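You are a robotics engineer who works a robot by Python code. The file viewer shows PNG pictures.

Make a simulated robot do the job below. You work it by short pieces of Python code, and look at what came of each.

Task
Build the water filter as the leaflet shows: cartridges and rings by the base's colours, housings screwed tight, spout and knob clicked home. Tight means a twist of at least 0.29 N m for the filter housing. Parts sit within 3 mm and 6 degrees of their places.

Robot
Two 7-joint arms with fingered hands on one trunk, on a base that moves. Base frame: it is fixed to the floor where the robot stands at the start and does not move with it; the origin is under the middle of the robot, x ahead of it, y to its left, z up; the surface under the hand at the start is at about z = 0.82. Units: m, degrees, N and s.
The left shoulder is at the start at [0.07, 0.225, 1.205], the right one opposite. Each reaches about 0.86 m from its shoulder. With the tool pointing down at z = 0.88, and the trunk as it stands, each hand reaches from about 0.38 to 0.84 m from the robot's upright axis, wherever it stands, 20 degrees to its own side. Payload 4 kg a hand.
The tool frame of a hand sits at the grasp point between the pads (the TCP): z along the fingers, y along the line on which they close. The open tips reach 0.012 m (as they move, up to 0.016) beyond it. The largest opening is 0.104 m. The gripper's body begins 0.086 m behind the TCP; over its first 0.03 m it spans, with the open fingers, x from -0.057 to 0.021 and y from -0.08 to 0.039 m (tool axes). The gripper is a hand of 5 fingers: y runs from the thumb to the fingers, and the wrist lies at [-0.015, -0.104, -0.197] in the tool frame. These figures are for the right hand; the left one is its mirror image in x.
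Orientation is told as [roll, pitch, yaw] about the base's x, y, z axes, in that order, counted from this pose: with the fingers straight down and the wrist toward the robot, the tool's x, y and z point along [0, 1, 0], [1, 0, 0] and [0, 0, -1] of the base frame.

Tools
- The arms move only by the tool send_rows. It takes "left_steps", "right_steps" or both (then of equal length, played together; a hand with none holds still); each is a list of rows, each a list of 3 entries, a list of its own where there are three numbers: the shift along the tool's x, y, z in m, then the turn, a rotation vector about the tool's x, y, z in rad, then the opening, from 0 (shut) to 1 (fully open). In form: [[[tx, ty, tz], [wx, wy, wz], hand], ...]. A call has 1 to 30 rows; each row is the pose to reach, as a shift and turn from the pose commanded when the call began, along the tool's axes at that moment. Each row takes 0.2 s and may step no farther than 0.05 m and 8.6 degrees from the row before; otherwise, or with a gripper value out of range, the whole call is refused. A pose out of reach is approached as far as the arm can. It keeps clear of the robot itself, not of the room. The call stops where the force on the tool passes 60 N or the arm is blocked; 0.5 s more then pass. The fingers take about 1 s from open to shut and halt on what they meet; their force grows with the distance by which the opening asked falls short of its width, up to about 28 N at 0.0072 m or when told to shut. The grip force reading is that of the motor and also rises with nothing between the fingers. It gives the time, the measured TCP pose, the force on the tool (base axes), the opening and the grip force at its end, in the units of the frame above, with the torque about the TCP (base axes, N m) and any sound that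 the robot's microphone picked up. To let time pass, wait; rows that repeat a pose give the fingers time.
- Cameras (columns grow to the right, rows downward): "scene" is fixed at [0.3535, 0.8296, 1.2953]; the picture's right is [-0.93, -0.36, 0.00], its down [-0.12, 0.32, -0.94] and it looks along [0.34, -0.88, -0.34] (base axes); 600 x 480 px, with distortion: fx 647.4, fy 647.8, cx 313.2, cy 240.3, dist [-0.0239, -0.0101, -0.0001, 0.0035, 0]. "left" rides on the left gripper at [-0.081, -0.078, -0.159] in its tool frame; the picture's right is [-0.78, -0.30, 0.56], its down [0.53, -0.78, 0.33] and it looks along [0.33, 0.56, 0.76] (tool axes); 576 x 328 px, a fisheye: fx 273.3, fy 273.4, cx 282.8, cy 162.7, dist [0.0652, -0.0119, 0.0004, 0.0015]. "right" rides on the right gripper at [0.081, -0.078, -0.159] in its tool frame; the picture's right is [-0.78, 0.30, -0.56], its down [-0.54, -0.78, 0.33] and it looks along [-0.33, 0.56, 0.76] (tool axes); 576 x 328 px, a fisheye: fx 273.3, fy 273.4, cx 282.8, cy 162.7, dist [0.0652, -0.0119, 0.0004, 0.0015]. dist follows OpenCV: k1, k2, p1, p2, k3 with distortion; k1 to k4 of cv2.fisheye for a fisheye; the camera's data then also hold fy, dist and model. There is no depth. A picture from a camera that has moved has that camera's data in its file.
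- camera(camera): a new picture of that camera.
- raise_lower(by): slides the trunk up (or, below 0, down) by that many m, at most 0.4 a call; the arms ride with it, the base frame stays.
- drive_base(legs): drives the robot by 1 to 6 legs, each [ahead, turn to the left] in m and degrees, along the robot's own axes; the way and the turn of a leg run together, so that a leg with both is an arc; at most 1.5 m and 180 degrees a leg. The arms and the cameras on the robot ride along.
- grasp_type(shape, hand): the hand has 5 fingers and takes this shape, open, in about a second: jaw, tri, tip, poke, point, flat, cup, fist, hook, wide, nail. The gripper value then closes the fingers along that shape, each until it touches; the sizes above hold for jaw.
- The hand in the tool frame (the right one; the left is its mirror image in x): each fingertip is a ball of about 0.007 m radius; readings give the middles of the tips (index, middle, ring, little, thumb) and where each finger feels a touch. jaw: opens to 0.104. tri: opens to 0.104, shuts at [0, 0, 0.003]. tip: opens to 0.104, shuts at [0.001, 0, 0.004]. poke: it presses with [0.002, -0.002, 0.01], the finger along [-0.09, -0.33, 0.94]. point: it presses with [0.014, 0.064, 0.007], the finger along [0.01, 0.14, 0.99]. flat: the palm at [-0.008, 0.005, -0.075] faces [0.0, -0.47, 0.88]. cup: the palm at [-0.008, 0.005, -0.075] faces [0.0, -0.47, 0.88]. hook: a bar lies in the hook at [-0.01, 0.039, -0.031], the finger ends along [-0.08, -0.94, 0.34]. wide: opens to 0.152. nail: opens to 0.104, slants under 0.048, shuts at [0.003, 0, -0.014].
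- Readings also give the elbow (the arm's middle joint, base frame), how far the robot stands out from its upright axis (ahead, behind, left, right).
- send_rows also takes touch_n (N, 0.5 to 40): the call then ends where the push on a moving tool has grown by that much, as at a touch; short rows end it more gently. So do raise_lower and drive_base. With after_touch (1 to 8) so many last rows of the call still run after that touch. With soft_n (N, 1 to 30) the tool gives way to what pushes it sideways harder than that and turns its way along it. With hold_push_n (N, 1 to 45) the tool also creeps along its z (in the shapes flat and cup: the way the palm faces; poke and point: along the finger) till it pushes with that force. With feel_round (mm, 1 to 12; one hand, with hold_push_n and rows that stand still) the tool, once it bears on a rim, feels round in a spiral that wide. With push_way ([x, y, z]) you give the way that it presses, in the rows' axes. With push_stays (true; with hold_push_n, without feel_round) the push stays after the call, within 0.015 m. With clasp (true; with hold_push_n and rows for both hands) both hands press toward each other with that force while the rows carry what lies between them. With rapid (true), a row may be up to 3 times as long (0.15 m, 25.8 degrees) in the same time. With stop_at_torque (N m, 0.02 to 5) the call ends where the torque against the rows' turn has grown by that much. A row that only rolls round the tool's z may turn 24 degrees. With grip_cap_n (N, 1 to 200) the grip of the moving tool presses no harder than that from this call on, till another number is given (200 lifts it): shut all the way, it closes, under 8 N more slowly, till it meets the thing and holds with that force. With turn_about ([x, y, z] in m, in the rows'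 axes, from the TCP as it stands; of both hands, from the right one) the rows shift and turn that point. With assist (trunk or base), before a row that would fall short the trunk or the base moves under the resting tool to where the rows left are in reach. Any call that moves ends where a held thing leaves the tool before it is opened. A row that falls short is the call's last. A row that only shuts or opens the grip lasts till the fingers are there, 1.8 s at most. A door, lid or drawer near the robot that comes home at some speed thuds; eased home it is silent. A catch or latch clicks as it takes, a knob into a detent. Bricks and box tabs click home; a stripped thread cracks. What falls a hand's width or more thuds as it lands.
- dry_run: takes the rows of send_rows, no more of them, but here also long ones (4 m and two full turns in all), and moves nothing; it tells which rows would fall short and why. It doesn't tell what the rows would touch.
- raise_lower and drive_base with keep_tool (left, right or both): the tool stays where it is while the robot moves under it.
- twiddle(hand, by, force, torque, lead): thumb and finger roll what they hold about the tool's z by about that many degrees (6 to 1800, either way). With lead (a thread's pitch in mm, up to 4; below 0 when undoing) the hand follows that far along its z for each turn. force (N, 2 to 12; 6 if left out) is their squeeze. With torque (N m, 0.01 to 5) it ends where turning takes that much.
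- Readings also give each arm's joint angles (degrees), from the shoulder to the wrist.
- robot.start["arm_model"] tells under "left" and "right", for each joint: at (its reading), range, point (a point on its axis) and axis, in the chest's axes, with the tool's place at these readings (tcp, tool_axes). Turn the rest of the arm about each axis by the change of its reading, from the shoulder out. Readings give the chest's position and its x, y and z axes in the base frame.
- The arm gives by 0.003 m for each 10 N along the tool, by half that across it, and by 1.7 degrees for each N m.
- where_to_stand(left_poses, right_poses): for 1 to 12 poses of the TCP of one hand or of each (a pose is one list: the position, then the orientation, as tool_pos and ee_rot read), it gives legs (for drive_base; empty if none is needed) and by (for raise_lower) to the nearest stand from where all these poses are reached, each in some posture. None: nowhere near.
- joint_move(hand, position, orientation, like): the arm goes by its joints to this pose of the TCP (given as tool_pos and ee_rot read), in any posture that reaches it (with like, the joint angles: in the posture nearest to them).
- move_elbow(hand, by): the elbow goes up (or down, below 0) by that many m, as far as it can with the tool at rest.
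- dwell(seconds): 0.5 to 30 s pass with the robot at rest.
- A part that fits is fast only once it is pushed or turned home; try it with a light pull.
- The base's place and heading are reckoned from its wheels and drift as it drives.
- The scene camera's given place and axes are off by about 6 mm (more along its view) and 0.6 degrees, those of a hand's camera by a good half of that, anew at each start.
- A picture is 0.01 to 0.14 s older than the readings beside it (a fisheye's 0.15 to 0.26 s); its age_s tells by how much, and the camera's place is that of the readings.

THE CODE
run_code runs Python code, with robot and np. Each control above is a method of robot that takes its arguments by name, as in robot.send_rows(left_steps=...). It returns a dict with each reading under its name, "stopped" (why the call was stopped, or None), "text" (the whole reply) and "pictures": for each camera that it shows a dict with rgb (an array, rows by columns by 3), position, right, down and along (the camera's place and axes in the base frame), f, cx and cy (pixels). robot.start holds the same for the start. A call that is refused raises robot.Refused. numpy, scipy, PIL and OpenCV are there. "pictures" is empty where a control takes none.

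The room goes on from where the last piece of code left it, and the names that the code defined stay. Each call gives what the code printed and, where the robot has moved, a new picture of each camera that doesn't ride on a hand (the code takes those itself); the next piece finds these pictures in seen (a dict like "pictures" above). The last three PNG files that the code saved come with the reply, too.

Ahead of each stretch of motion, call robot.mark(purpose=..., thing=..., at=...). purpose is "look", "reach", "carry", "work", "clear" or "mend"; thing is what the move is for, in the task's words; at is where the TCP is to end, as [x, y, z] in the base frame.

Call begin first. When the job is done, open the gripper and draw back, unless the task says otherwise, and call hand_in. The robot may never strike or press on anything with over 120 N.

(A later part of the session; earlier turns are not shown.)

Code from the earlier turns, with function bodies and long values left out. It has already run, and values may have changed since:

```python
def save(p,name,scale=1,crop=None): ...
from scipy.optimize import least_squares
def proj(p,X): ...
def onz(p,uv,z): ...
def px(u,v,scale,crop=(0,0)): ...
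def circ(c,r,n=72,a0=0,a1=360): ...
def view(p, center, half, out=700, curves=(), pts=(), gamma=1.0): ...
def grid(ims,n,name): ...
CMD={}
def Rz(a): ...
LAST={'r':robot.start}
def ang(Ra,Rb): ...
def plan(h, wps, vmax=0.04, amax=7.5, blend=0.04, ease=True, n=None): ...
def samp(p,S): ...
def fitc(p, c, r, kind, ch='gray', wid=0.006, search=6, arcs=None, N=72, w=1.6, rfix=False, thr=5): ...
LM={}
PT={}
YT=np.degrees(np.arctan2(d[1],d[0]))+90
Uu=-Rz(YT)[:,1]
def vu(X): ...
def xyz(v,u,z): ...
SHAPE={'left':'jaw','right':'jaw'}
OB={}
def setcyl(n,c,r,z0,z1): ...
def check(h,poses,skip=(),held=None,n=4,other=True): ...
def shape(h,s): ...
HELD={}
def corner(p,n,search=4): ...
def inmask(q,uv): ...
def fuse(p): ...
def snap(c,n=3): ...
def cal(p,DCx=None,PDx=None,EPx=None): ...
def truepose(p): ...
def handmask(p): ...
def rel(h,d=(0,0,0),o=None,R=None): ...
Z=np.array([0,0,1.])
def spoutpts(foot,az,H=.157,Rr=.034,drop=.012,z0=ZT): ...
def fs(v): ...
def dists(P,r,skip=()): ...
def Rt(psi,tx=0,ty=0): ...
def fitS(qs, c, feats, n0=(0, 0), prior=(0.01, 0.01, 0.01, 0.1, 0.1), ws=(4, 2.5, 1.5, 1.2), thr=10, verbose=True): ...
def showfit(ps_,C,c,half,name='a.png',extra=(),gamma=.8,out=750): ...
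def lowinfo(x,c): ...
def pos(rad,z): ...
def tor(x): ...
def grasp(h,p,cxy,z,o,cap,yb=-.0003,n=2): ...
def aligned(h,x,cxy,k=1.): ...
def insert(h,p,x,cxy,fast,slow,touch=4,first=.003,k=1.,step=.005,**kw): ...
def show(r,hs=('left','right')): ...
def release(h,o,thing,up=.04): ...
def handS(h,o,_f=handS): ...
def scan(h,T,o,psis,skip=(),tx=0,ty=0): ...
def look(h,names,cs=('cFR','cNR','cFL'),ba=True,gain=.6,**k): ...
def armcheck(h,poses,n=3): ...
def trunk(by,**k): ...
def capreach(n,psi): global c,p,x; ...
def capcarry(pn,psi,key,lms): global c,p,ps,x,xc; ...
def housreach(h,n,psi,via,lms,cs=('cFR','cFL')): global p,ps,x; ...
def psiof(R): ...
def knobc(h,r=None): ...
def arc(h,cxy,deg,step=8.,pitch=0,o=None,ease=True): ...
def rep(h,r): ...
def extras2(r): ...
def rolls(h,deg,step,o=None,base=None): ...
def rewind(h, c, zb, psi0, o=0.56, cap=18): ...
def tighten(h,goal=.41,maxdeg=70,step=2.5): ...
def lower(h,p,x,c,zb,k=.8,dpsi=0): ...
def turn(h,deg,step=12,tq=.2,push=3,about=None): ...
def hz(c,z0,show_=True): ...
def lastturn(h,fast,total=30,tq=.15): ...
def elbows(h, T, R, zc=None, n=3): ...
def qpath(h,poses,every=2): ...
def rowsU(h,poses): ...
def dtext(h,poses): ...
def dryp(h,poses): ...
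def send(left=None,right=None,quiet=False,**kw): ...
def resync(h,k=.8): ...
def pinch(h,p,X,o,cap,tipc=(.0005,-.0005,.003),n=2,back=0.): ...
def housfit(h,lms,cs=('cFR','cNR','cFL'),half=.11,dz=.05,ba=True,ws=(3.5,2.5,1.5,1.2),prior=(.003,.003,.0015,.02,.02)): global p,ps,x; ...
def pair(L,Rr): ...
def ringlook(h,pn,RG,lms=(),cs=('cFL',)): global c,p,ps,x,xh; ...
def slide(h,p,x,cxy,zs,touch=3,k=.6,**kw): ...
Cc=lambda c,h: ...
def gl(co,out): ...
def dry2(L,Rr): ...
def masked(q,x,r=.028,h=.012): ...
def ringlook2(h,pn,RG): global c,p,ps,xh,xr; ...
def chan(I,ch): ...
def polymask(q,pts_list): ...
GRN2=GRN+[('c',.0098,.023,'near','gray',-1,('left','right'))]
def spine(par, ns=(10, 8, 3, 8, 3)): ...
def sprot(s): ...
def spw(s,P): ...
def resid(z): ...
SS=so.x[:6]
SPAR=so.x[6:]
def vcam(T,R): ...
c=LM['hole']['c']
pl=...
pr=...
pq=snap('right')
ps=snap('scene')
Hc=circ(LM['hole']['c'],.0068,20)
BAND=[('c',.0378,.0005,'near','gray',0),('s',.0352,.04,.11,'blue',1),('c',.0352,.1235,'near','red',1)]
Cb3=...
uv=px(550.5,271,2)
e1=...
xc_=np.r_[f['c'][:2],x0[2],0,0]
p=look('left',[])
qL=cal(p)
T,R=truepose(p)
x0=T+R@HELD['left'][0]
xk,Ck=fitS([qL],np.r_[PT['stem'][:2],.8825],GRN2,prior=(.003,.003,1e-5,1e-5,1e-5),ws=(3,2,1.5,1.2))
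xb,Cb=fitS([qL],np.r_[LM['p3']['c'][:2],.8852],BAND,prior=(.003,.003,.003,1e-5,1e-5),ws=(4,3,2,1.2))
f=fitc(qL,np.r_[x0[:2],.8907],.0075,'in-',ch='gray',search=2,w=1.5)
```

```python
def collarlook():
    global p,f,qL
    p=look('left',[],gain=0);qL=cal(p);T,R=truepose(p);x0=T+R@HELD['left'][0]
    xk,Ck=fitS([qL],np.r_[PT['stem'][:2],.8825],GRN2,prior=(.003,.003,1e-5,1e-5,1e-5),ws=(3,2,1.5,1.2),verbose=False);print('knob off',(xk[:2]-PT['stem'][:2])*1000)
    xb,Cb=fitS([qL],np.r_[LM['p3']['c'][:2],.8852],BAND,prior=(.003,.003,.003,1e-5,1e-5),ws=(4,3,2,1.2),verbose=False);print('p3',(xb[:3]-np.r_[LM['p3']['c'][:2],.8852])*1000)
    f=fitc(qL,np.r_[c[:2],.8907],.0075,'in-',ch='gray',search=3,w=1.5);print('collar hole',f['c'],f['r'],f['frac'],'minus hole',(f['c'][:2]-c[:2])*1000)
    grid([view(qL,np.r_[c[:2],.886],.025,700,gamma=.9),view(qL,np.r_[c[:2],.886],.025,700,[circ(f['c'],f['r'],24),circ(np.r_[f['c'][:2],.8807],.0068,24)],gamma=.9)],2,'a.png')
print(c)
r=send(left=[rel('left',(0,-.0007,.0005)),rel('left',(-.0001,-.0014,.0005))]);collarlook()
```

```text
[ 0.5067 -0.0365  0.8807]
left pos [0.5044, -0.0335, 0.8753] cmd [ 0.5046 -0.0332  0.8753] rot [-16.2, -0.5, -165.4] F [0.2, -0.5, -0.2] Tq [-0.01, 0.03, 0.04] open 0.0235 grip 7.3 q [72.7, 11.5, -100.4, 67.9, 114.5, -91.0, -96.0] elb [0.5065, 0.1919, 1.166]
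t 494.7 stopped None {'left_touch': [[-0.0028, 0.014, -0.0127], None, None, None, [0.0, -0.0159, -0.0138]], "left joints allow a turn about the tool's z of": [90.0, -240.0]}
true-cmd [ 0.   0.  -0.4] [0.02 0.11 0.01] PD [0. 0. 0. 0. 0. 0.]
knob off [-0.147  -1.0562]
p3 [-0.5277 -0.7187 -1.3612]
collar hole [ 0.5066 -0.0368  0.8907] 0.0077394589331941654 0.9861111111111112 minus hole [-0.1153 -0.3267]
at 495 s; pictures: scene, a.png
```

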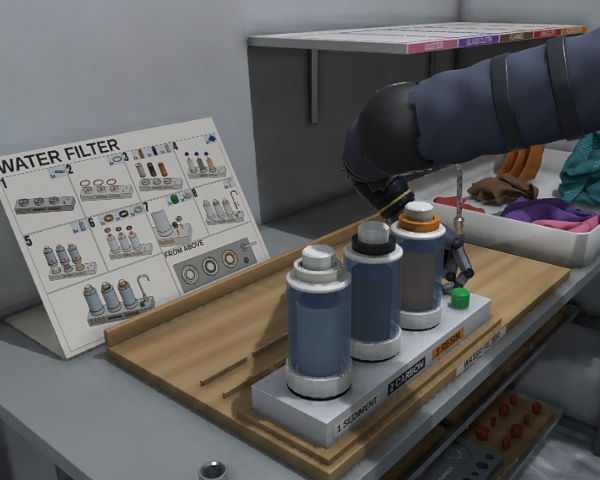

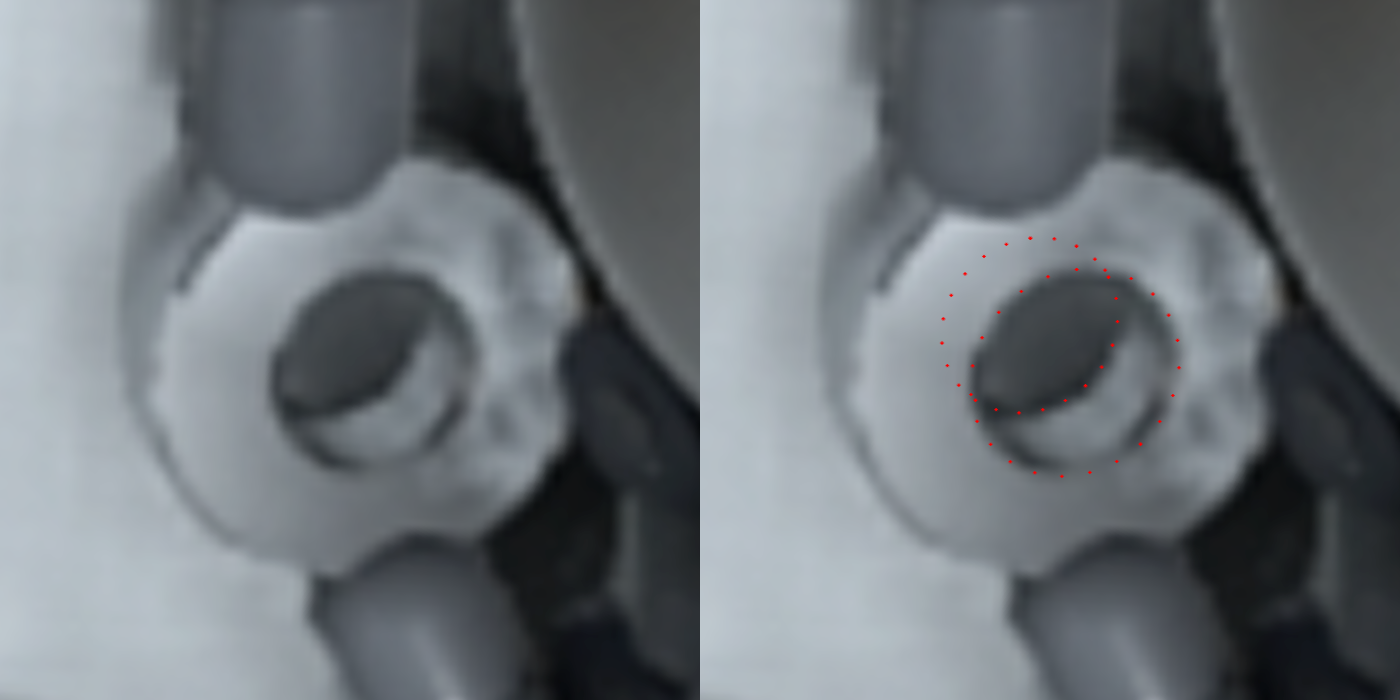

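```python
def spgrasp(s,deg=25):
    t=np.radians(90-deg);H,R1=SPAR[:2];M=sprot(s)
    G=spw(s,[R1-R1*np.cos(t),0,H+R1*np.sin(t)])[0]
    xt=M@np.array([np.sin(t),0,np.cos(t)]);zt=M@np.array([np.cos(t),0,-np.sin(t)])
    return G,np.stack([xt,np.cross(zt,xt),zt],1)
G,RSp=spgrasp(SS);print(vu(G),psiof(RSp),ang(RSp,Rt(-90,0,21)))
TG=G-RSp@np.array([0,0,.0035])
robot.mark(purpose='clear',thing='chrome collar',at=(CMD['left'][0]+.05*Z).tolist())
r=send(left=[rel('left',(0,0,.0002),o=.39)]);setcyl('colS',LM['hole']['c'],.016,.88,.891)
a=CMD['left'][0].copy()
pl=plan('left',[(a+.035*Z,None,.39),(xyz(.525,-.075,.97),Rt(-135,0,-10),.39),(xyz(.565,.04,1.06),Rt(-102,0,14),.36),(TG-.036*RSp[:,2],RSp,.34)],blend=.03)
SHAPE['left']='tri';check('left',pl[2:],n=6);armcheck('left',pl);check('left',[(TG-.036*RSp[:,2],RSp,1.),(TG,RSp,.3),(TG+.04*Z,RSp,0)],n=4,skip=('spout',));armcheck('left',[(TG,RSp,.3),(TG+.04*Z,RSp,0)]);SHAPE['left']='nail'
check('left',pl[:6],n=4,skip=('base','colS'))
go=dryp('left',pl+[(TG,RSp,.3),(TG+.04*Z,RSp,0)])
```

```text
[0.6224 0.1504 1.0185] -90.08603995056444 0.3676395471531706
left pos [0.5044, -0.0334, 0.8754] cmd [ 0.5046 -0.0332  0.8755] rot [-16.1, -0.5, -165.4] F [0.1, 0.2, 1.0] Tq [-0.01, 0.0, -0.04] open 0.0411 grip 0.0 q [72.7, 11.5, -100.4, 67.9, 114.5, -91.0, -96.0] elb [0.5065, 0.1919, 1.166]
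t 496.7 stopped None {"left joints allow a turn about the tool's z of": [90.0, -240.0]}
clearance [('spout', 27, 'row9', 's5'), ('shelf', 33, 'row10', 's25'), ('colS', 60, 'row0', 's16'), ('base', 63, 'row0', 's16'), ('greenS', 75, 'row0', 's0'), ('h3', 81, 'row0', 's16')]
arm [('h3k', 37, 'row0', 's4'), ('r3', 49, 'row0', 's4'), ('h2k', 49, 'row0', 's2')] elbow [0.4993 0.0891 1.2826] q [ 94.  -7. -98.  76.  86. -42. -19.] e 0.0
clearance [('shelf', 19, 'row2', 's22'), ('otherhand', 104, 'row0', 's2'), ('tub', 121, 'row1', 's0'), ('wall', 209, 'row1', 's5')]
arm [('shelf', 39, 'row0', 's7'), ('h3k', 153, 'row0', 's2'), ('h2k', 162, 'row0', 's13')] elbow [0.4978 0.0852 1.2826] q [ 94.  -7. -97.  73.  89. -43. -23.] e 0.0
clearance [('greenS', 20, 'row0', 's0'), ('stem', 30, 'row0', 's0'), ('h3k', 35, 'row0', 's24'), ('h3', 40, 'row0', 's3')]
dry: every row is in reach
at 497 s; pictures: scene
```

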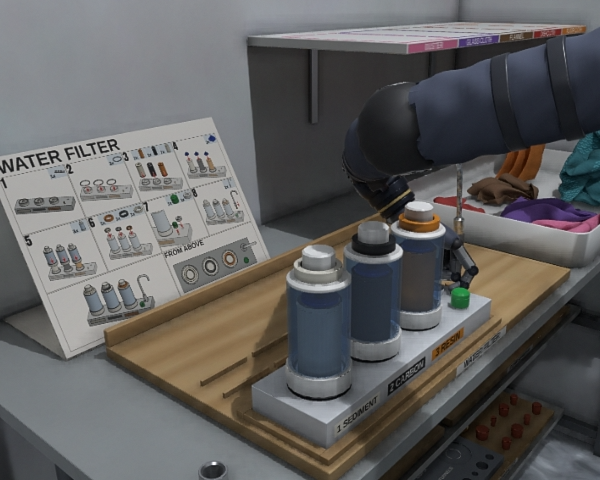

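```python
robot.mark(purpose='reach',thing='spout',at=TG.tolist())
r=send(left=pl);shape('left','tri')
p=look('left',[]);pq=snap('right');handmask(pq);ps=snap('scene');pS=p
Pw=spw(SS,spine(SPAR));cS2=np.array([.545,-.34,.965])
grid([view(cal(q_),cS2,.10,500,[Pw],gamma=.75) for q_ in (p,pq,ps)],3,'a.png');save(p,'b.png',2)
cc=np.r_[c[:2],.886];grid([view(cal(q_),cc,.04,500,[Cc(c,.01)+[0,0,.0401]],gamma=.75) for q_ in (p,pq,ps)],3,'c.png')
```

```text
left pos [0.5285, -0.3333, 1.0563] cmd [ 0.529  -0.3356  1.0553] rot [21.2, 0.2, -108.9] F [-0.2, -0.1, -1.2] Tq [0.01, 0.02, -0.01] open 0.0349 grip 0.1 q [90.1, -5.8, -93.1, 76.9, 81.9, -46.0, -19.5] elb [0.503, 0.0949, 1.2616]
t 500.0 stopped None {"left joints allow a turn about the tool's z of": [40.0, -90.0]}
left tri [[-0.0081, 0.0564, 0.0028], [0.0084, 0.0523, 0.0033], [0.0248, -0.0069, -0.0564], [0.0363, -0.0081, -0.0625], [-0.0013, -0.0587, 0.0021]] 0.0955 [0.5287, -0.3335, 1.0559]
true-cmd [-0.2  1.5  0.4] [-0.05  0.03 -0.31] PD [0. 0. 0. 0. 0. 0.]
at 501 s; pictures: scene, a.png, b.png, c.png
```

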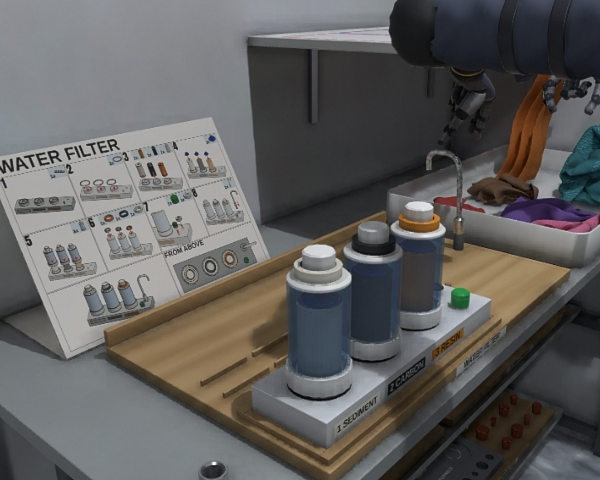

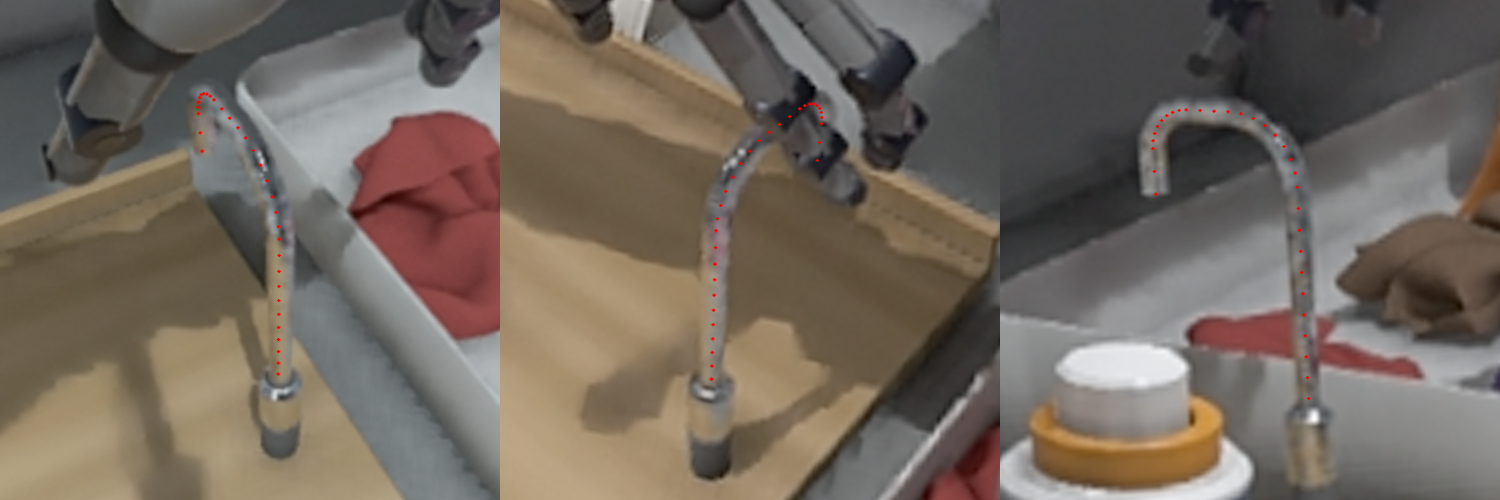

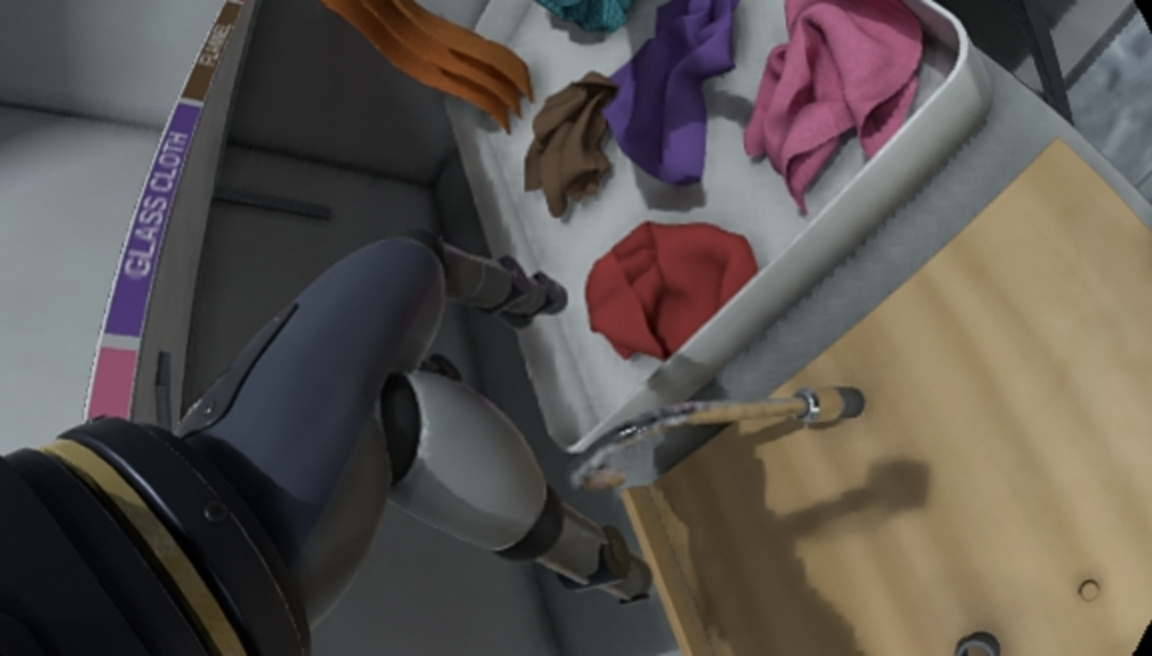

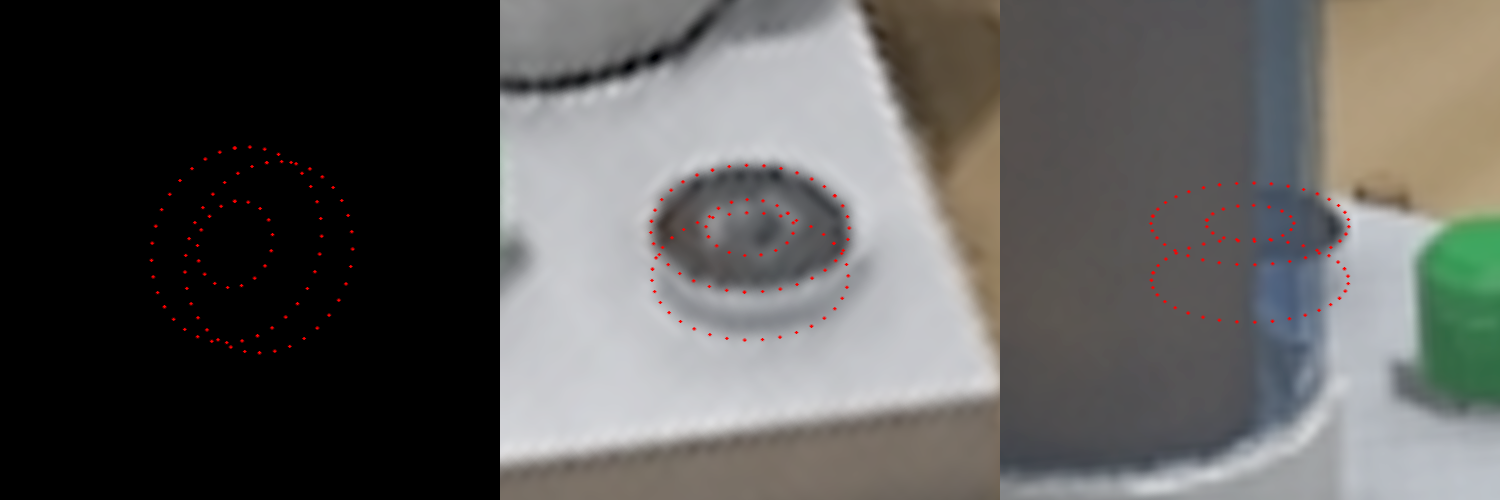

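```python
def tubepts(spig=None):
    P=spine(SPAR,(18,10,4,6,4));Tn=np.gradient(P,axis=0);Tn/=np.linalg.norm(Tn,axis=1)[:,None];Rr=np.full(len(P),.0049)
    ex=[(z_,.0094) for z_ in np.linspace(.003,.025,7)]+([(z_,spig) for z_ in np.linspace(-.022,-.004,6)] if spig else [])
    return np.vstack([P,[[0,0,z_] for z_,_ in ex]]),np.vstack([Tn,[[0,0,1.]]*len(ex)]),np.r_[Rr,[r_ for _,r_ in ex]]
def fitSp(qs,s,prior=(.004,.004,.002,.04,.04,.06),ws=(4,2.5,1.5),spig=None,thr=9,sel=None):
    P,Tn,Rr=tubepts(spig);s=np.array(s,float);s0=s.copy()
    if sel is not None: m=sel(P);P,Tn,Rr=P[m],Tn[m],Rr[m]
    for ww in ws:
        data=[]
        for q in qs:
            X_=spw(s,P);uv=proj(q,X_);D_=X_-q['position'];N3=np.cross(Tn@sprot(s).T,D_);sn=np.linalg.norm(N3,axis=1)/np.linalg.norm(D_,axis=1);N3/=np.linalg.norm(N3,axis=1)[:,None]
            e_=proj(q,X_+N3*Rr[:,None])-uv;t=proj(q,X_+1e-4*Tn@sprot(s).T)-uv;t/=np.linalg.norm(t,axis=1)[:,None];n=np.stack([t[:,1],-t[:,0]],1);hw=np.abs(np.sum(e_*n,1))
            g=np.arange(-ww,ww+.01,.1);v=0;ok=sn>.4
            for sg in(1,-1):
                S=uv[:,None]+(g[None,:,None]+sg*hw[:,None,None])*n[:,None];v=v+np.sqrt(np.linalg.norm(samp(q,S-.7*n[:,None])-samp(q,S+.7*n[:,None]),axis=2))
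                ok&=~inmask(q,uv+sg*(hw[:,None]+1)*n)
            k=v.argmax(1);H_,W_=q['rgb'].shape[:2];ok&=((v.max(1)/2)**2>thr)&(k>0)&(k<len(g)-1)&(uv[:,0]>6)&(uv[:,1]>6)&(uv[:,0]<W_-6)&(uv[:,1]<H_-6)
            data.append((q,uv+g[k][:,None]*n,n,ok))
        F=lambda s:np.concatenate([np.sum((proj(q,spw(s,P))-E)*n,1)[ok] for q,E,n,ok in data])
        s=least_squares(lambda s:np.r_[F(s),(s-s0)/np.array(prior)*.7],s,loss='cauchy',f_scale=max(.4,ww/4),x_scale=[.001]*3+[.02]*3,jac='3-point').x
    print('spout',s[:3].round(4),'tilt',np.degrees(s[3:5]).round(1),'yaw-tray',round(np.degrees(s[5])-YT,1),'n',[int(d[3].sum()) for d in data],'med',np.median(np.abs(F(s))).round(2))
    Cs=[]
    for q in qs:
        X_=spw(s,P);N3=np.cross(Tn@sprot(s).T,X_-q['position']);N3/=np.linalg.norm(N3,axis=1)[:,None];Cs.append(np.vstack([X_+N3*Rr[:,None],X_-N3*Rr[:,None]]))
    return s,Cs
s1,C=fitSp([cal(p),cal(ps)],SS,ws=(3,2,1.2));s2,C2=fitSp([cal(p),cal(ps),cal(pq)],SS,ws=(3,2,1.2),sel=lambda P:P[:,0]<.015)
G,RSp=spgrasp(s1);print(vu(G),vu(spgrasp(s2)[0]));showfit([p,ps],C,cS2,.09)
```

```text
spout [ 0.518  -0.3324  0.8698] tilt [1.3 3.6] yaw-tray -0.7 n [44, 47] med 0.17
spout [ 0.5171 -0.3309  0.8699] tilt [1.4 3.6] yaw-tray -0.5 n [31, 29, 32] med 0.31
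[0.6233 0.1516 1.0177] [0.6222 0.1507 1.0177]
at 501 s; pictures: a.png
```

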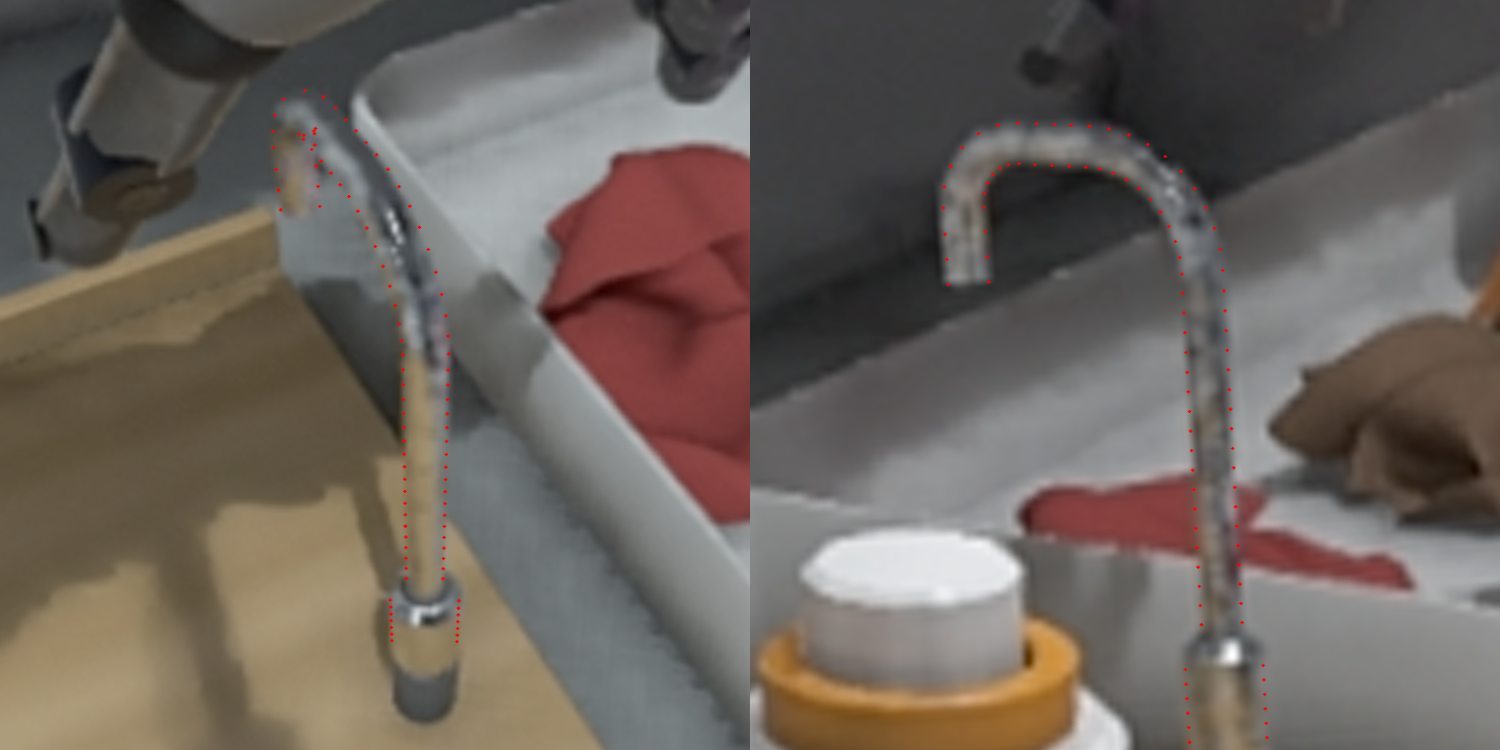

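```python
T,R=truepose(p);d=G-R@np.array([0,-.0003,.003])-T;print(d,ang(R,RSp))
CMD['left'][2]=.95
pl=plan('left',[rel('left',d*[.6,.6,.3],.45),rel('left',d,.26)],vmax=.012,blend=.005)
r=send(left=pl,quiet=True);print(r['left_tool_pos'],T+d,r['left_force'],r.get('left_touch'),r['left_opening'])
e=T+d-np.array(r['left_tool_pos']);print('err',e)
r=send(left=[rel('left',o=0)]*3,grip_cap_n=18);print(r['left_fingertips'])
p=look('left',[]);ps=snap('scene');pq=snap('right');handmask(pq)
s3,C=fitSp([cal(p),cal(ps)],s1,ws=(3,2,1.2));showfit([p,ps],C,cS2+.02*Z,.08);T,R=truepose(p);print('bend in tool',R.T@(spgrasp(s3)[0]-T),LAST['r']['left_mean force'])
```

```text
[ 0.0132 -0.0072 -0.0352] 0.32922699263051725
[0.5416, -0.3431, 1.0213] [ 0.542  -0.3413  1.0205] [-0.6, -0.3, -0.1] None 0.0286
err [ 0.0004  0.0018 -0.0008]
left pos [0.5417, -0.3432, 1.0217] cmd [ 0.5421 -0.3419  1.0203] rot [21.2, 0.3, -108.9] F [0.2, -0.8, 0.4] Tq [0.01, 0.02, -0.02] open 0.0047 grip 17.8 q [84.7, -7.7, -93.0, 71.4, 79.8, -44.7, -24.0] elb [0.5003, 0.0839, 1.2342]
t 505.1 stopped None {'left_mean force': [-0.18, -0.1, 0.24], 'left_touch': [[-0.0091, 0.0047, 0.0041], [0.0078, 0.0044, 0.0045], None, None, [-0.0006, -0.0056, 0.0031]], "left joints allow a turn about the tool's z of": [40.0, -90.0]}
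[[-0.0083, 0.0085, 0.0041], [0.0086, 0.008, 0.0048], [0.0252, -0.0069, -0.0631], [0.0359, -0.0069, -0.0678], [-0.0003, -0.0103, 0.003]]
true-cmd [ 0.1 -1.   1.6] [-0.04 -0.01 -0.16] PD [0. 0. 0. 0. 0. 0.]
spout [ 0.5193 -0.3329  0.8692] tilt [1.  2.3] yaw-tray 0.6 n [27, 46] med 0.12
bend in tool [-0.003  -0.0017  0.0035] [-0.02, 0.12, 0.1]
at 506 s; pictures: scene, a.png
```

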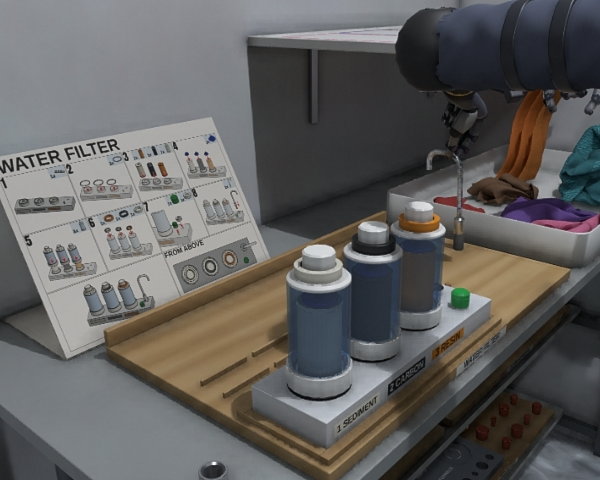

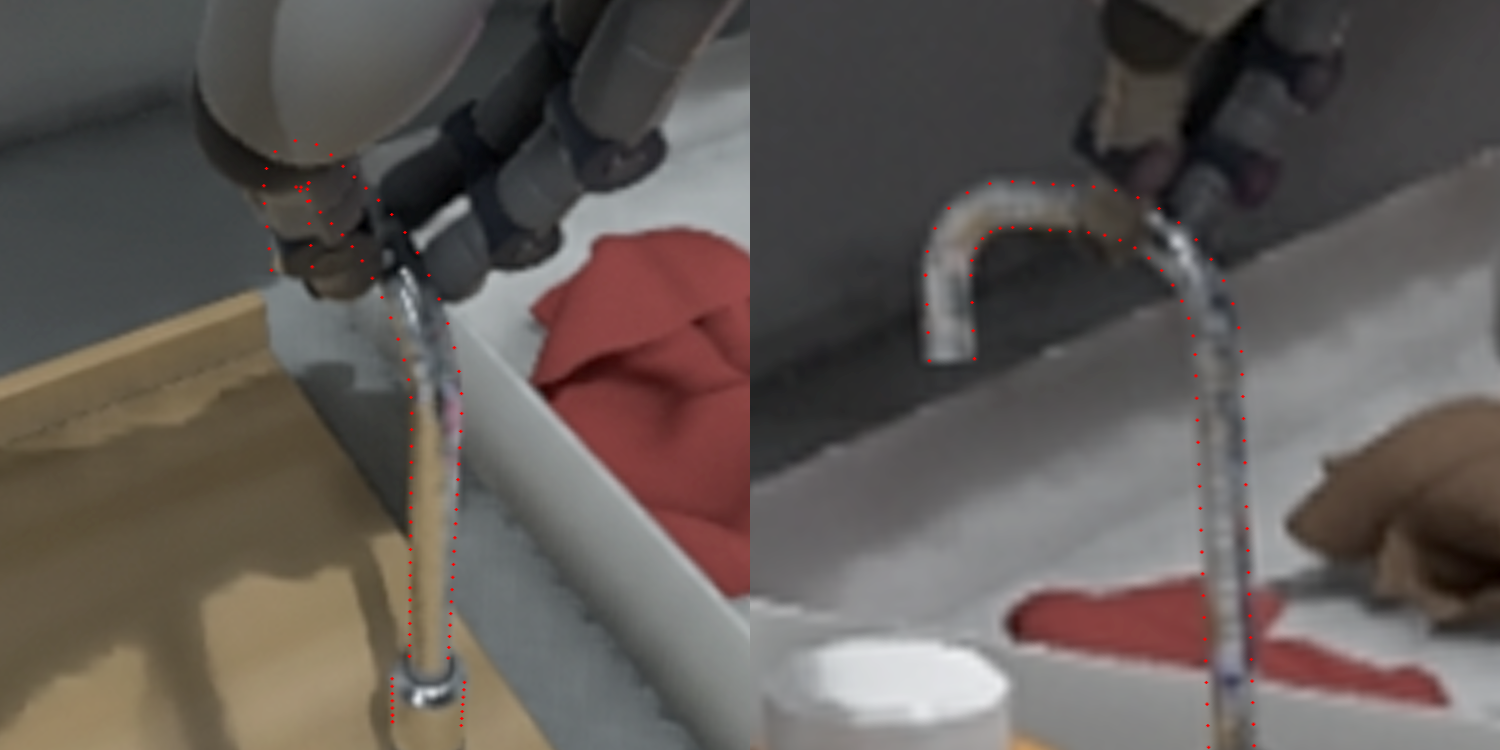

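```python
robot.mark(purpose='carry',thing='spout',at=xyz(.492,-.106,1.075).tolist())
ax=np.array([.022,-.008,1.])
r=send(left=[rel('left',ax*z) for z in (.003,.008,.015,.022,.029,.036,.040)],touch_n=6)
p=look('left',[]);ps=snap('scene');pq=snap('right');handmask(pq)
s4=s3.copy();s4[:3]+=truepose(p)[0]-T
s4,C=fitSp([cal(p),cal(ps)],s4,ws=(4,2.5,1.2));T,R=truepose(p);print('bend in tool',R.T@(spgrasp(s4)[0]-T),LAST['r']['left_mean force'],LAST['r']['left_touch'])
ft=spw(s4,[0,0,-.012])[0];marks=spw(s4,[[0,0,z] for z in(0,-.01,-.02,-.03)])
grid([view(cal(q_),ft,.04,500,[marks],gamma=.75) for q_ in (p,pq,ps)],3,'a.png')
```

```text
left pos [0.5416, -0.3442, 1.0586] cmd [ 0.543  -0.3428  1.0613] rot [21.2, 0.3, -108.9] F [0.8, 0.4, -0.9] Tq [0.02, 0.0, 0.0] open 0.0047 grip 18.1 q [87.7, -7.6, -89.9, 71.9, 82.0, -48.2, -24.3] elb [0.4985, 0.0862, 1.2493]
t 507.8 stopped None {'left_touch': [[-0.0095, 0.004, 0.0045], [0.0078, 0.0044, 0.0039], None, None, [-0.0004, -0.0061, 0.0041]], "left joints allow a turn about the tool's z of": [40.0, -90.0]}
true-cmd [-0.4 -0.7 -1.9] [-0.04 -0.04 -0.13] PD [0. 0. 0. 0. 0. 0.]
spout [ 0.5198 -0.3291  0.907 ] tilt [3.8 2.8] yaw-tray 0.8 n [27, 48] med 0.24
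bend in tool [-0.001   0.0004  0.0048] [0.09, 0.04, -0.83] [[-0.0089, 0.0041, 0.0037], [0.0085, 0.0031, 0.005], None, None, [0.0003, -0.0061, 0.0042]]
at 508 s; pictures: scene, a.png
```

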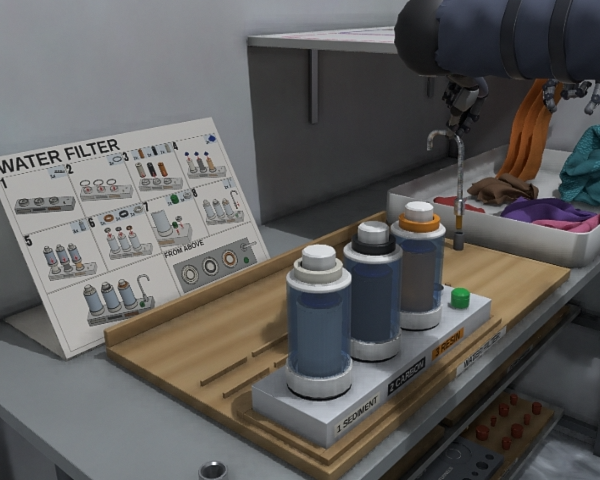

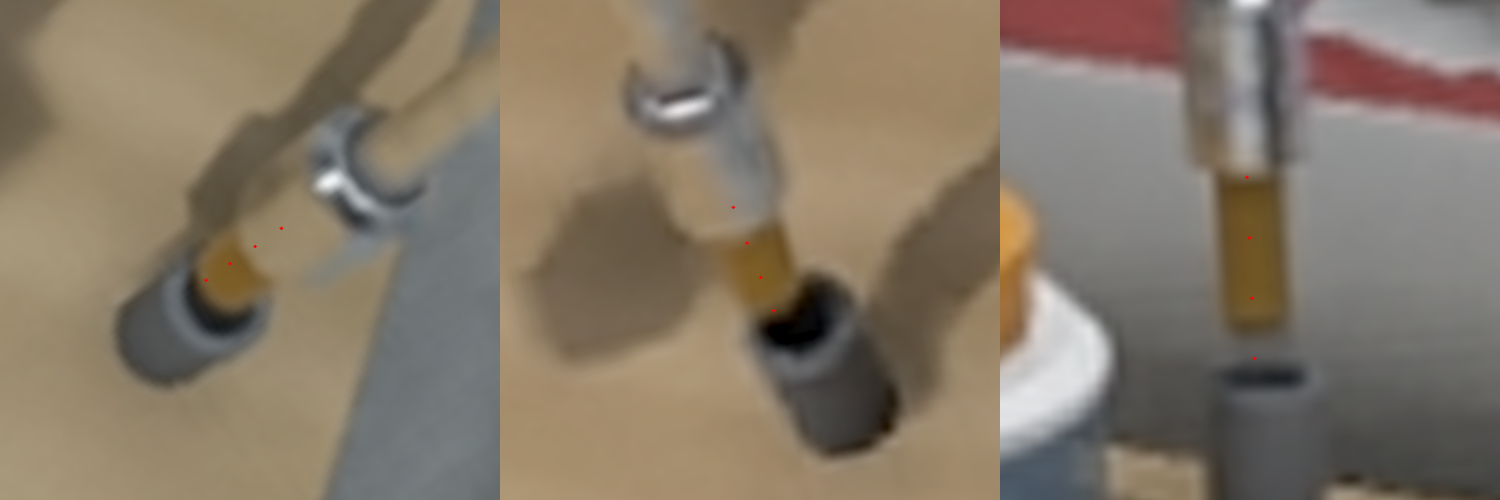

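```python
def brass(I): I=np.asarray(I,float);return 150*(I[...,0]-I[...,2])/(I[...,0]+I[...,2]+20)
_chan2=chan
def chan(I,ch): return brass(I) if ch=='brass' else _chan2(I,ch)
SPG=[('s',.0056,.003,.018,'brass',1),('c',.0052,.0003,'near','brass',1)]
s5=s4.copy();s5[3]=np.radians(2.4);s5[1]-=.0032
s5,C=fitSp([cal(p),cal(ps),cal(pq)],s5,ws=(2.5,1.5,1.2),spig=.0056)
tip0=spw(s5,[0,0,-.0245])[0];print('tip model',tip0)
xt,Ct=fitS([cal(p),cal(ps),cal(pq)],tip0,SPG,n0=s5[3:5],prior=(.003,.003,.003,.005,.005),ws=(2.5,1.5,1.2),thr=5)
xt2,_=fitS([cal(p),cal(ps)],tip0,SPG,n0=s5[3:5],prior=(.003,.003,.003,.005,.005),ws=(2.5,1.5,1.2),thr=5)
grid([view(cal(q_),ft,.04,500,[c1],gamma=.75) for q_,c1 in zip((p,ps,pq),Ct)]+[view(cal(q_),spw(s5,[.02,0,.07])[0],.11,500,[c1],gamma=.75) for q_,c1 in zip((p,ps,pq),C)],3,'a.png')
print('tip in tool',R.T@(xt2[:3]-T),'bend in tool',R.T@(spgrasp(s5)[0]-T))
```

```text
spout [ 0.5196 -0.3298  0.9069] tilt [2.8 2.7] yaw-tray 1.4 n [30, 54, 44] med 0.22
tip model [ 0.5184 -0.3286  0.8825]
fitS [ 0.5179 -0.3294  0.882 ] tilt [2.8 2.7] n ['9/18', '18/18', '18/18'] med 0.32
fitS [ 0.5177 -0.3275  0.8829] tilt [2.8 2.7] n ['10/18', '18/18'] med 0.24
tip in tool [-0.0908 -0.0064  0.1541] bend in tool [-0.0021 -0.0014  0.0041]
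at 508 s; pictures: a.png
```

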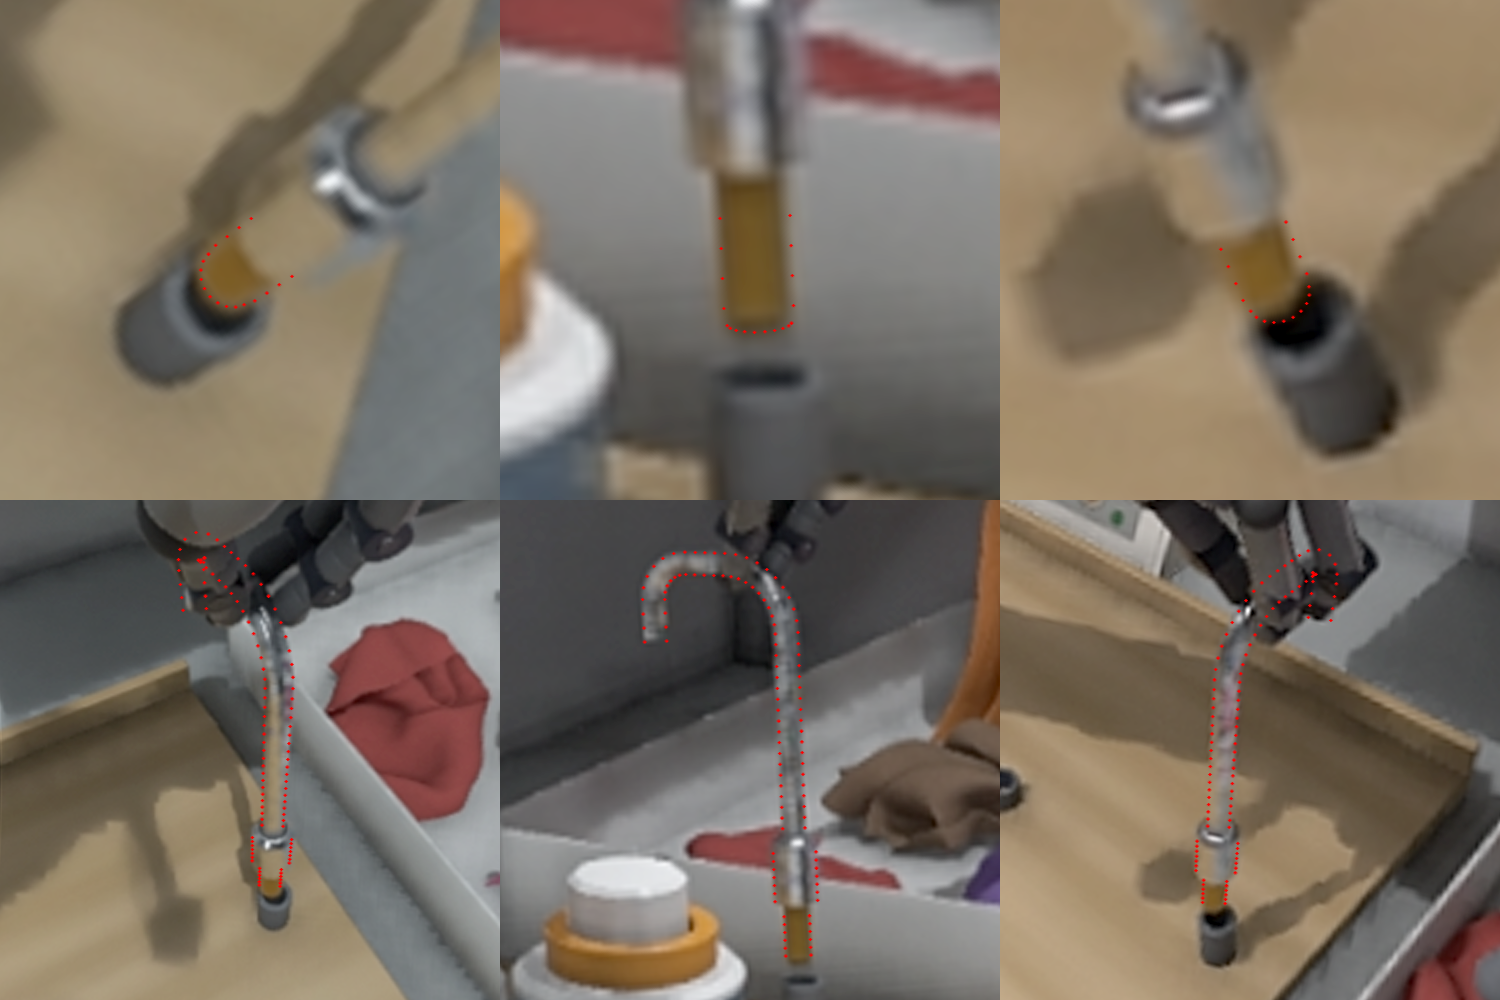

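```python
TIP=np.array([0,0,-.0245])
def sphold(p,s):
    global SPH
    T,R=truepose(p);SPH=(R.T@(spw(s,TIP)[0]-T),R.T@sprot(s));print('tip in tool',SPH[0])
def sppose(tip,yaw):
    R=Rz(YT+yaw)@SPH[1].T;return np.asarray(tip)-R@SPH[0],R
sphold(p,s5);OB.pop('spout',None);setcyl('holder',[.5175,-.331],.0098,.84,.871)
P_,_,Rr_=tubepts(.0056);SPS=np.c_[SPH[0]+(P_-TIP)@SPH[1].T,Rr_]
c=LM['hole']['c'];hv=np.r_[c[:2],.905]
pl=plan('left',[sppose(xyz(.575,.135,.893),-3),sppose(xyz(.525,.0,.925),-50),sppose(hv+.018*Z+.012*Uu,-89),sppose(hv,-90)],blend=.025,vmax=.03,amax=6.5)
fin=sppose(np.r_[c[:2],.8635],-90)+(0,)
check('left',pl,held=SPS,n=7);check('left',[fin],n=4);armcheck('left',pl+[fin]);print(len(pl))
if dryp('left',pl+[fin]):
    r=send(left=pl)
    p=look('left',[]);ps=snap('scene');pq=snap('right');handmask(pq);T,R=truepose(p)
    M=R@SPH[1];tp_=T+R@SPH[0];n=M[:,2];s6=np.r_[tp_-M@TIP,-n[1],n[0],np.arctan2(M[1,0],M[0,0])]
    s6,C=fitSp([cal(p),cal(ps),cal(pq)],s6,ws=(3,2,1.2),spig=.0056);print('tip',spw(s6,TIP)[0],'expected',tp_)
    cc=np.r_[c[:2],.9];colc=Cc(c,.01)+[0,0,.0401]
    grid([view(cal(q_),cc,.04,500,[c1,colc],gamma=.75) for q_,c1 in zip((p,ps,pq),C)]+[view(cal(q_),spw(s6,[.02,0,.06])[0],.12,500,[c1],gamma=.75) for q_,c1 in zip((p,ps,pq),C)],3,'a.png')
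```

```text
tip in tool [-0.09   -0.0056  0.1549]
clearance [('colS', 11, 'row16', 's79'), ('holder', 13, 'row0', 's79'), ('base', 21, 'row16', 's79'), ('shelf', 29, 'row0', 's22'), ('greenS', 36, 'row16', 's79'), ('stem', 44, 'row16', 's79'), ('h3', 46, 'row16', 's72')]
clearance [('h3', 56, 'row0', 's1'), ('h3k', 62, 'row0', 's2'), ('r3', 63, 'row0', 's1'), ('greenS', 127, 'row0', 's0')]
arm [('shelf', 55, 'row0', 's7'), ('h1k', 94, 'row17', 's13'), ('h2k', 104, 'row17', 's2')] elbow [0.5072 0.2594 1.1939] q [  76.   23.  -77.   86.  122. -102. -130.] e 0.0
17
dry: every row is in reach
left pos [0.4992, -0.0512, 1.0835] cmd [ 0.5001 -0.0521  1.0834] rot [24.7, -1.4, 159.7] F [0.2, 0.0, -1.3] Tq [0.0, 0.0, 0.02] open 0.0046 grip 18.3 q [79.3, 23.0, -74.4, 87.4, 125.3, -104.8, -125.7] elb [0.512, 0.2588, 1.2118]
t 512.2 stopped None {'left_touch': [[-0.0093, 0.0033, 0.0036], [0.008, 0.0036, 0.0051], None, None, [0.0003, -0.0066, 0.0042]], "left joints allow a turn about the tool's z of": [60.0, -120.0]}
true-cmd [-1.2  1.   1.3] [-0.03 -0.08 -0.03] PD [0. 0. 0. 0. 0. 0.]
spout [ 0.5086 -0.0336  0.9325] tilt [ 0.4 -0.7] yaw-tray -91.6 n [30, 41, 41] med 0.37
tip [ 0.5089 -0.0334  0.908 ] expected [ 0.5058 -0.0355  0.9063]
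at 513 s; pictures: scene, a.png
```

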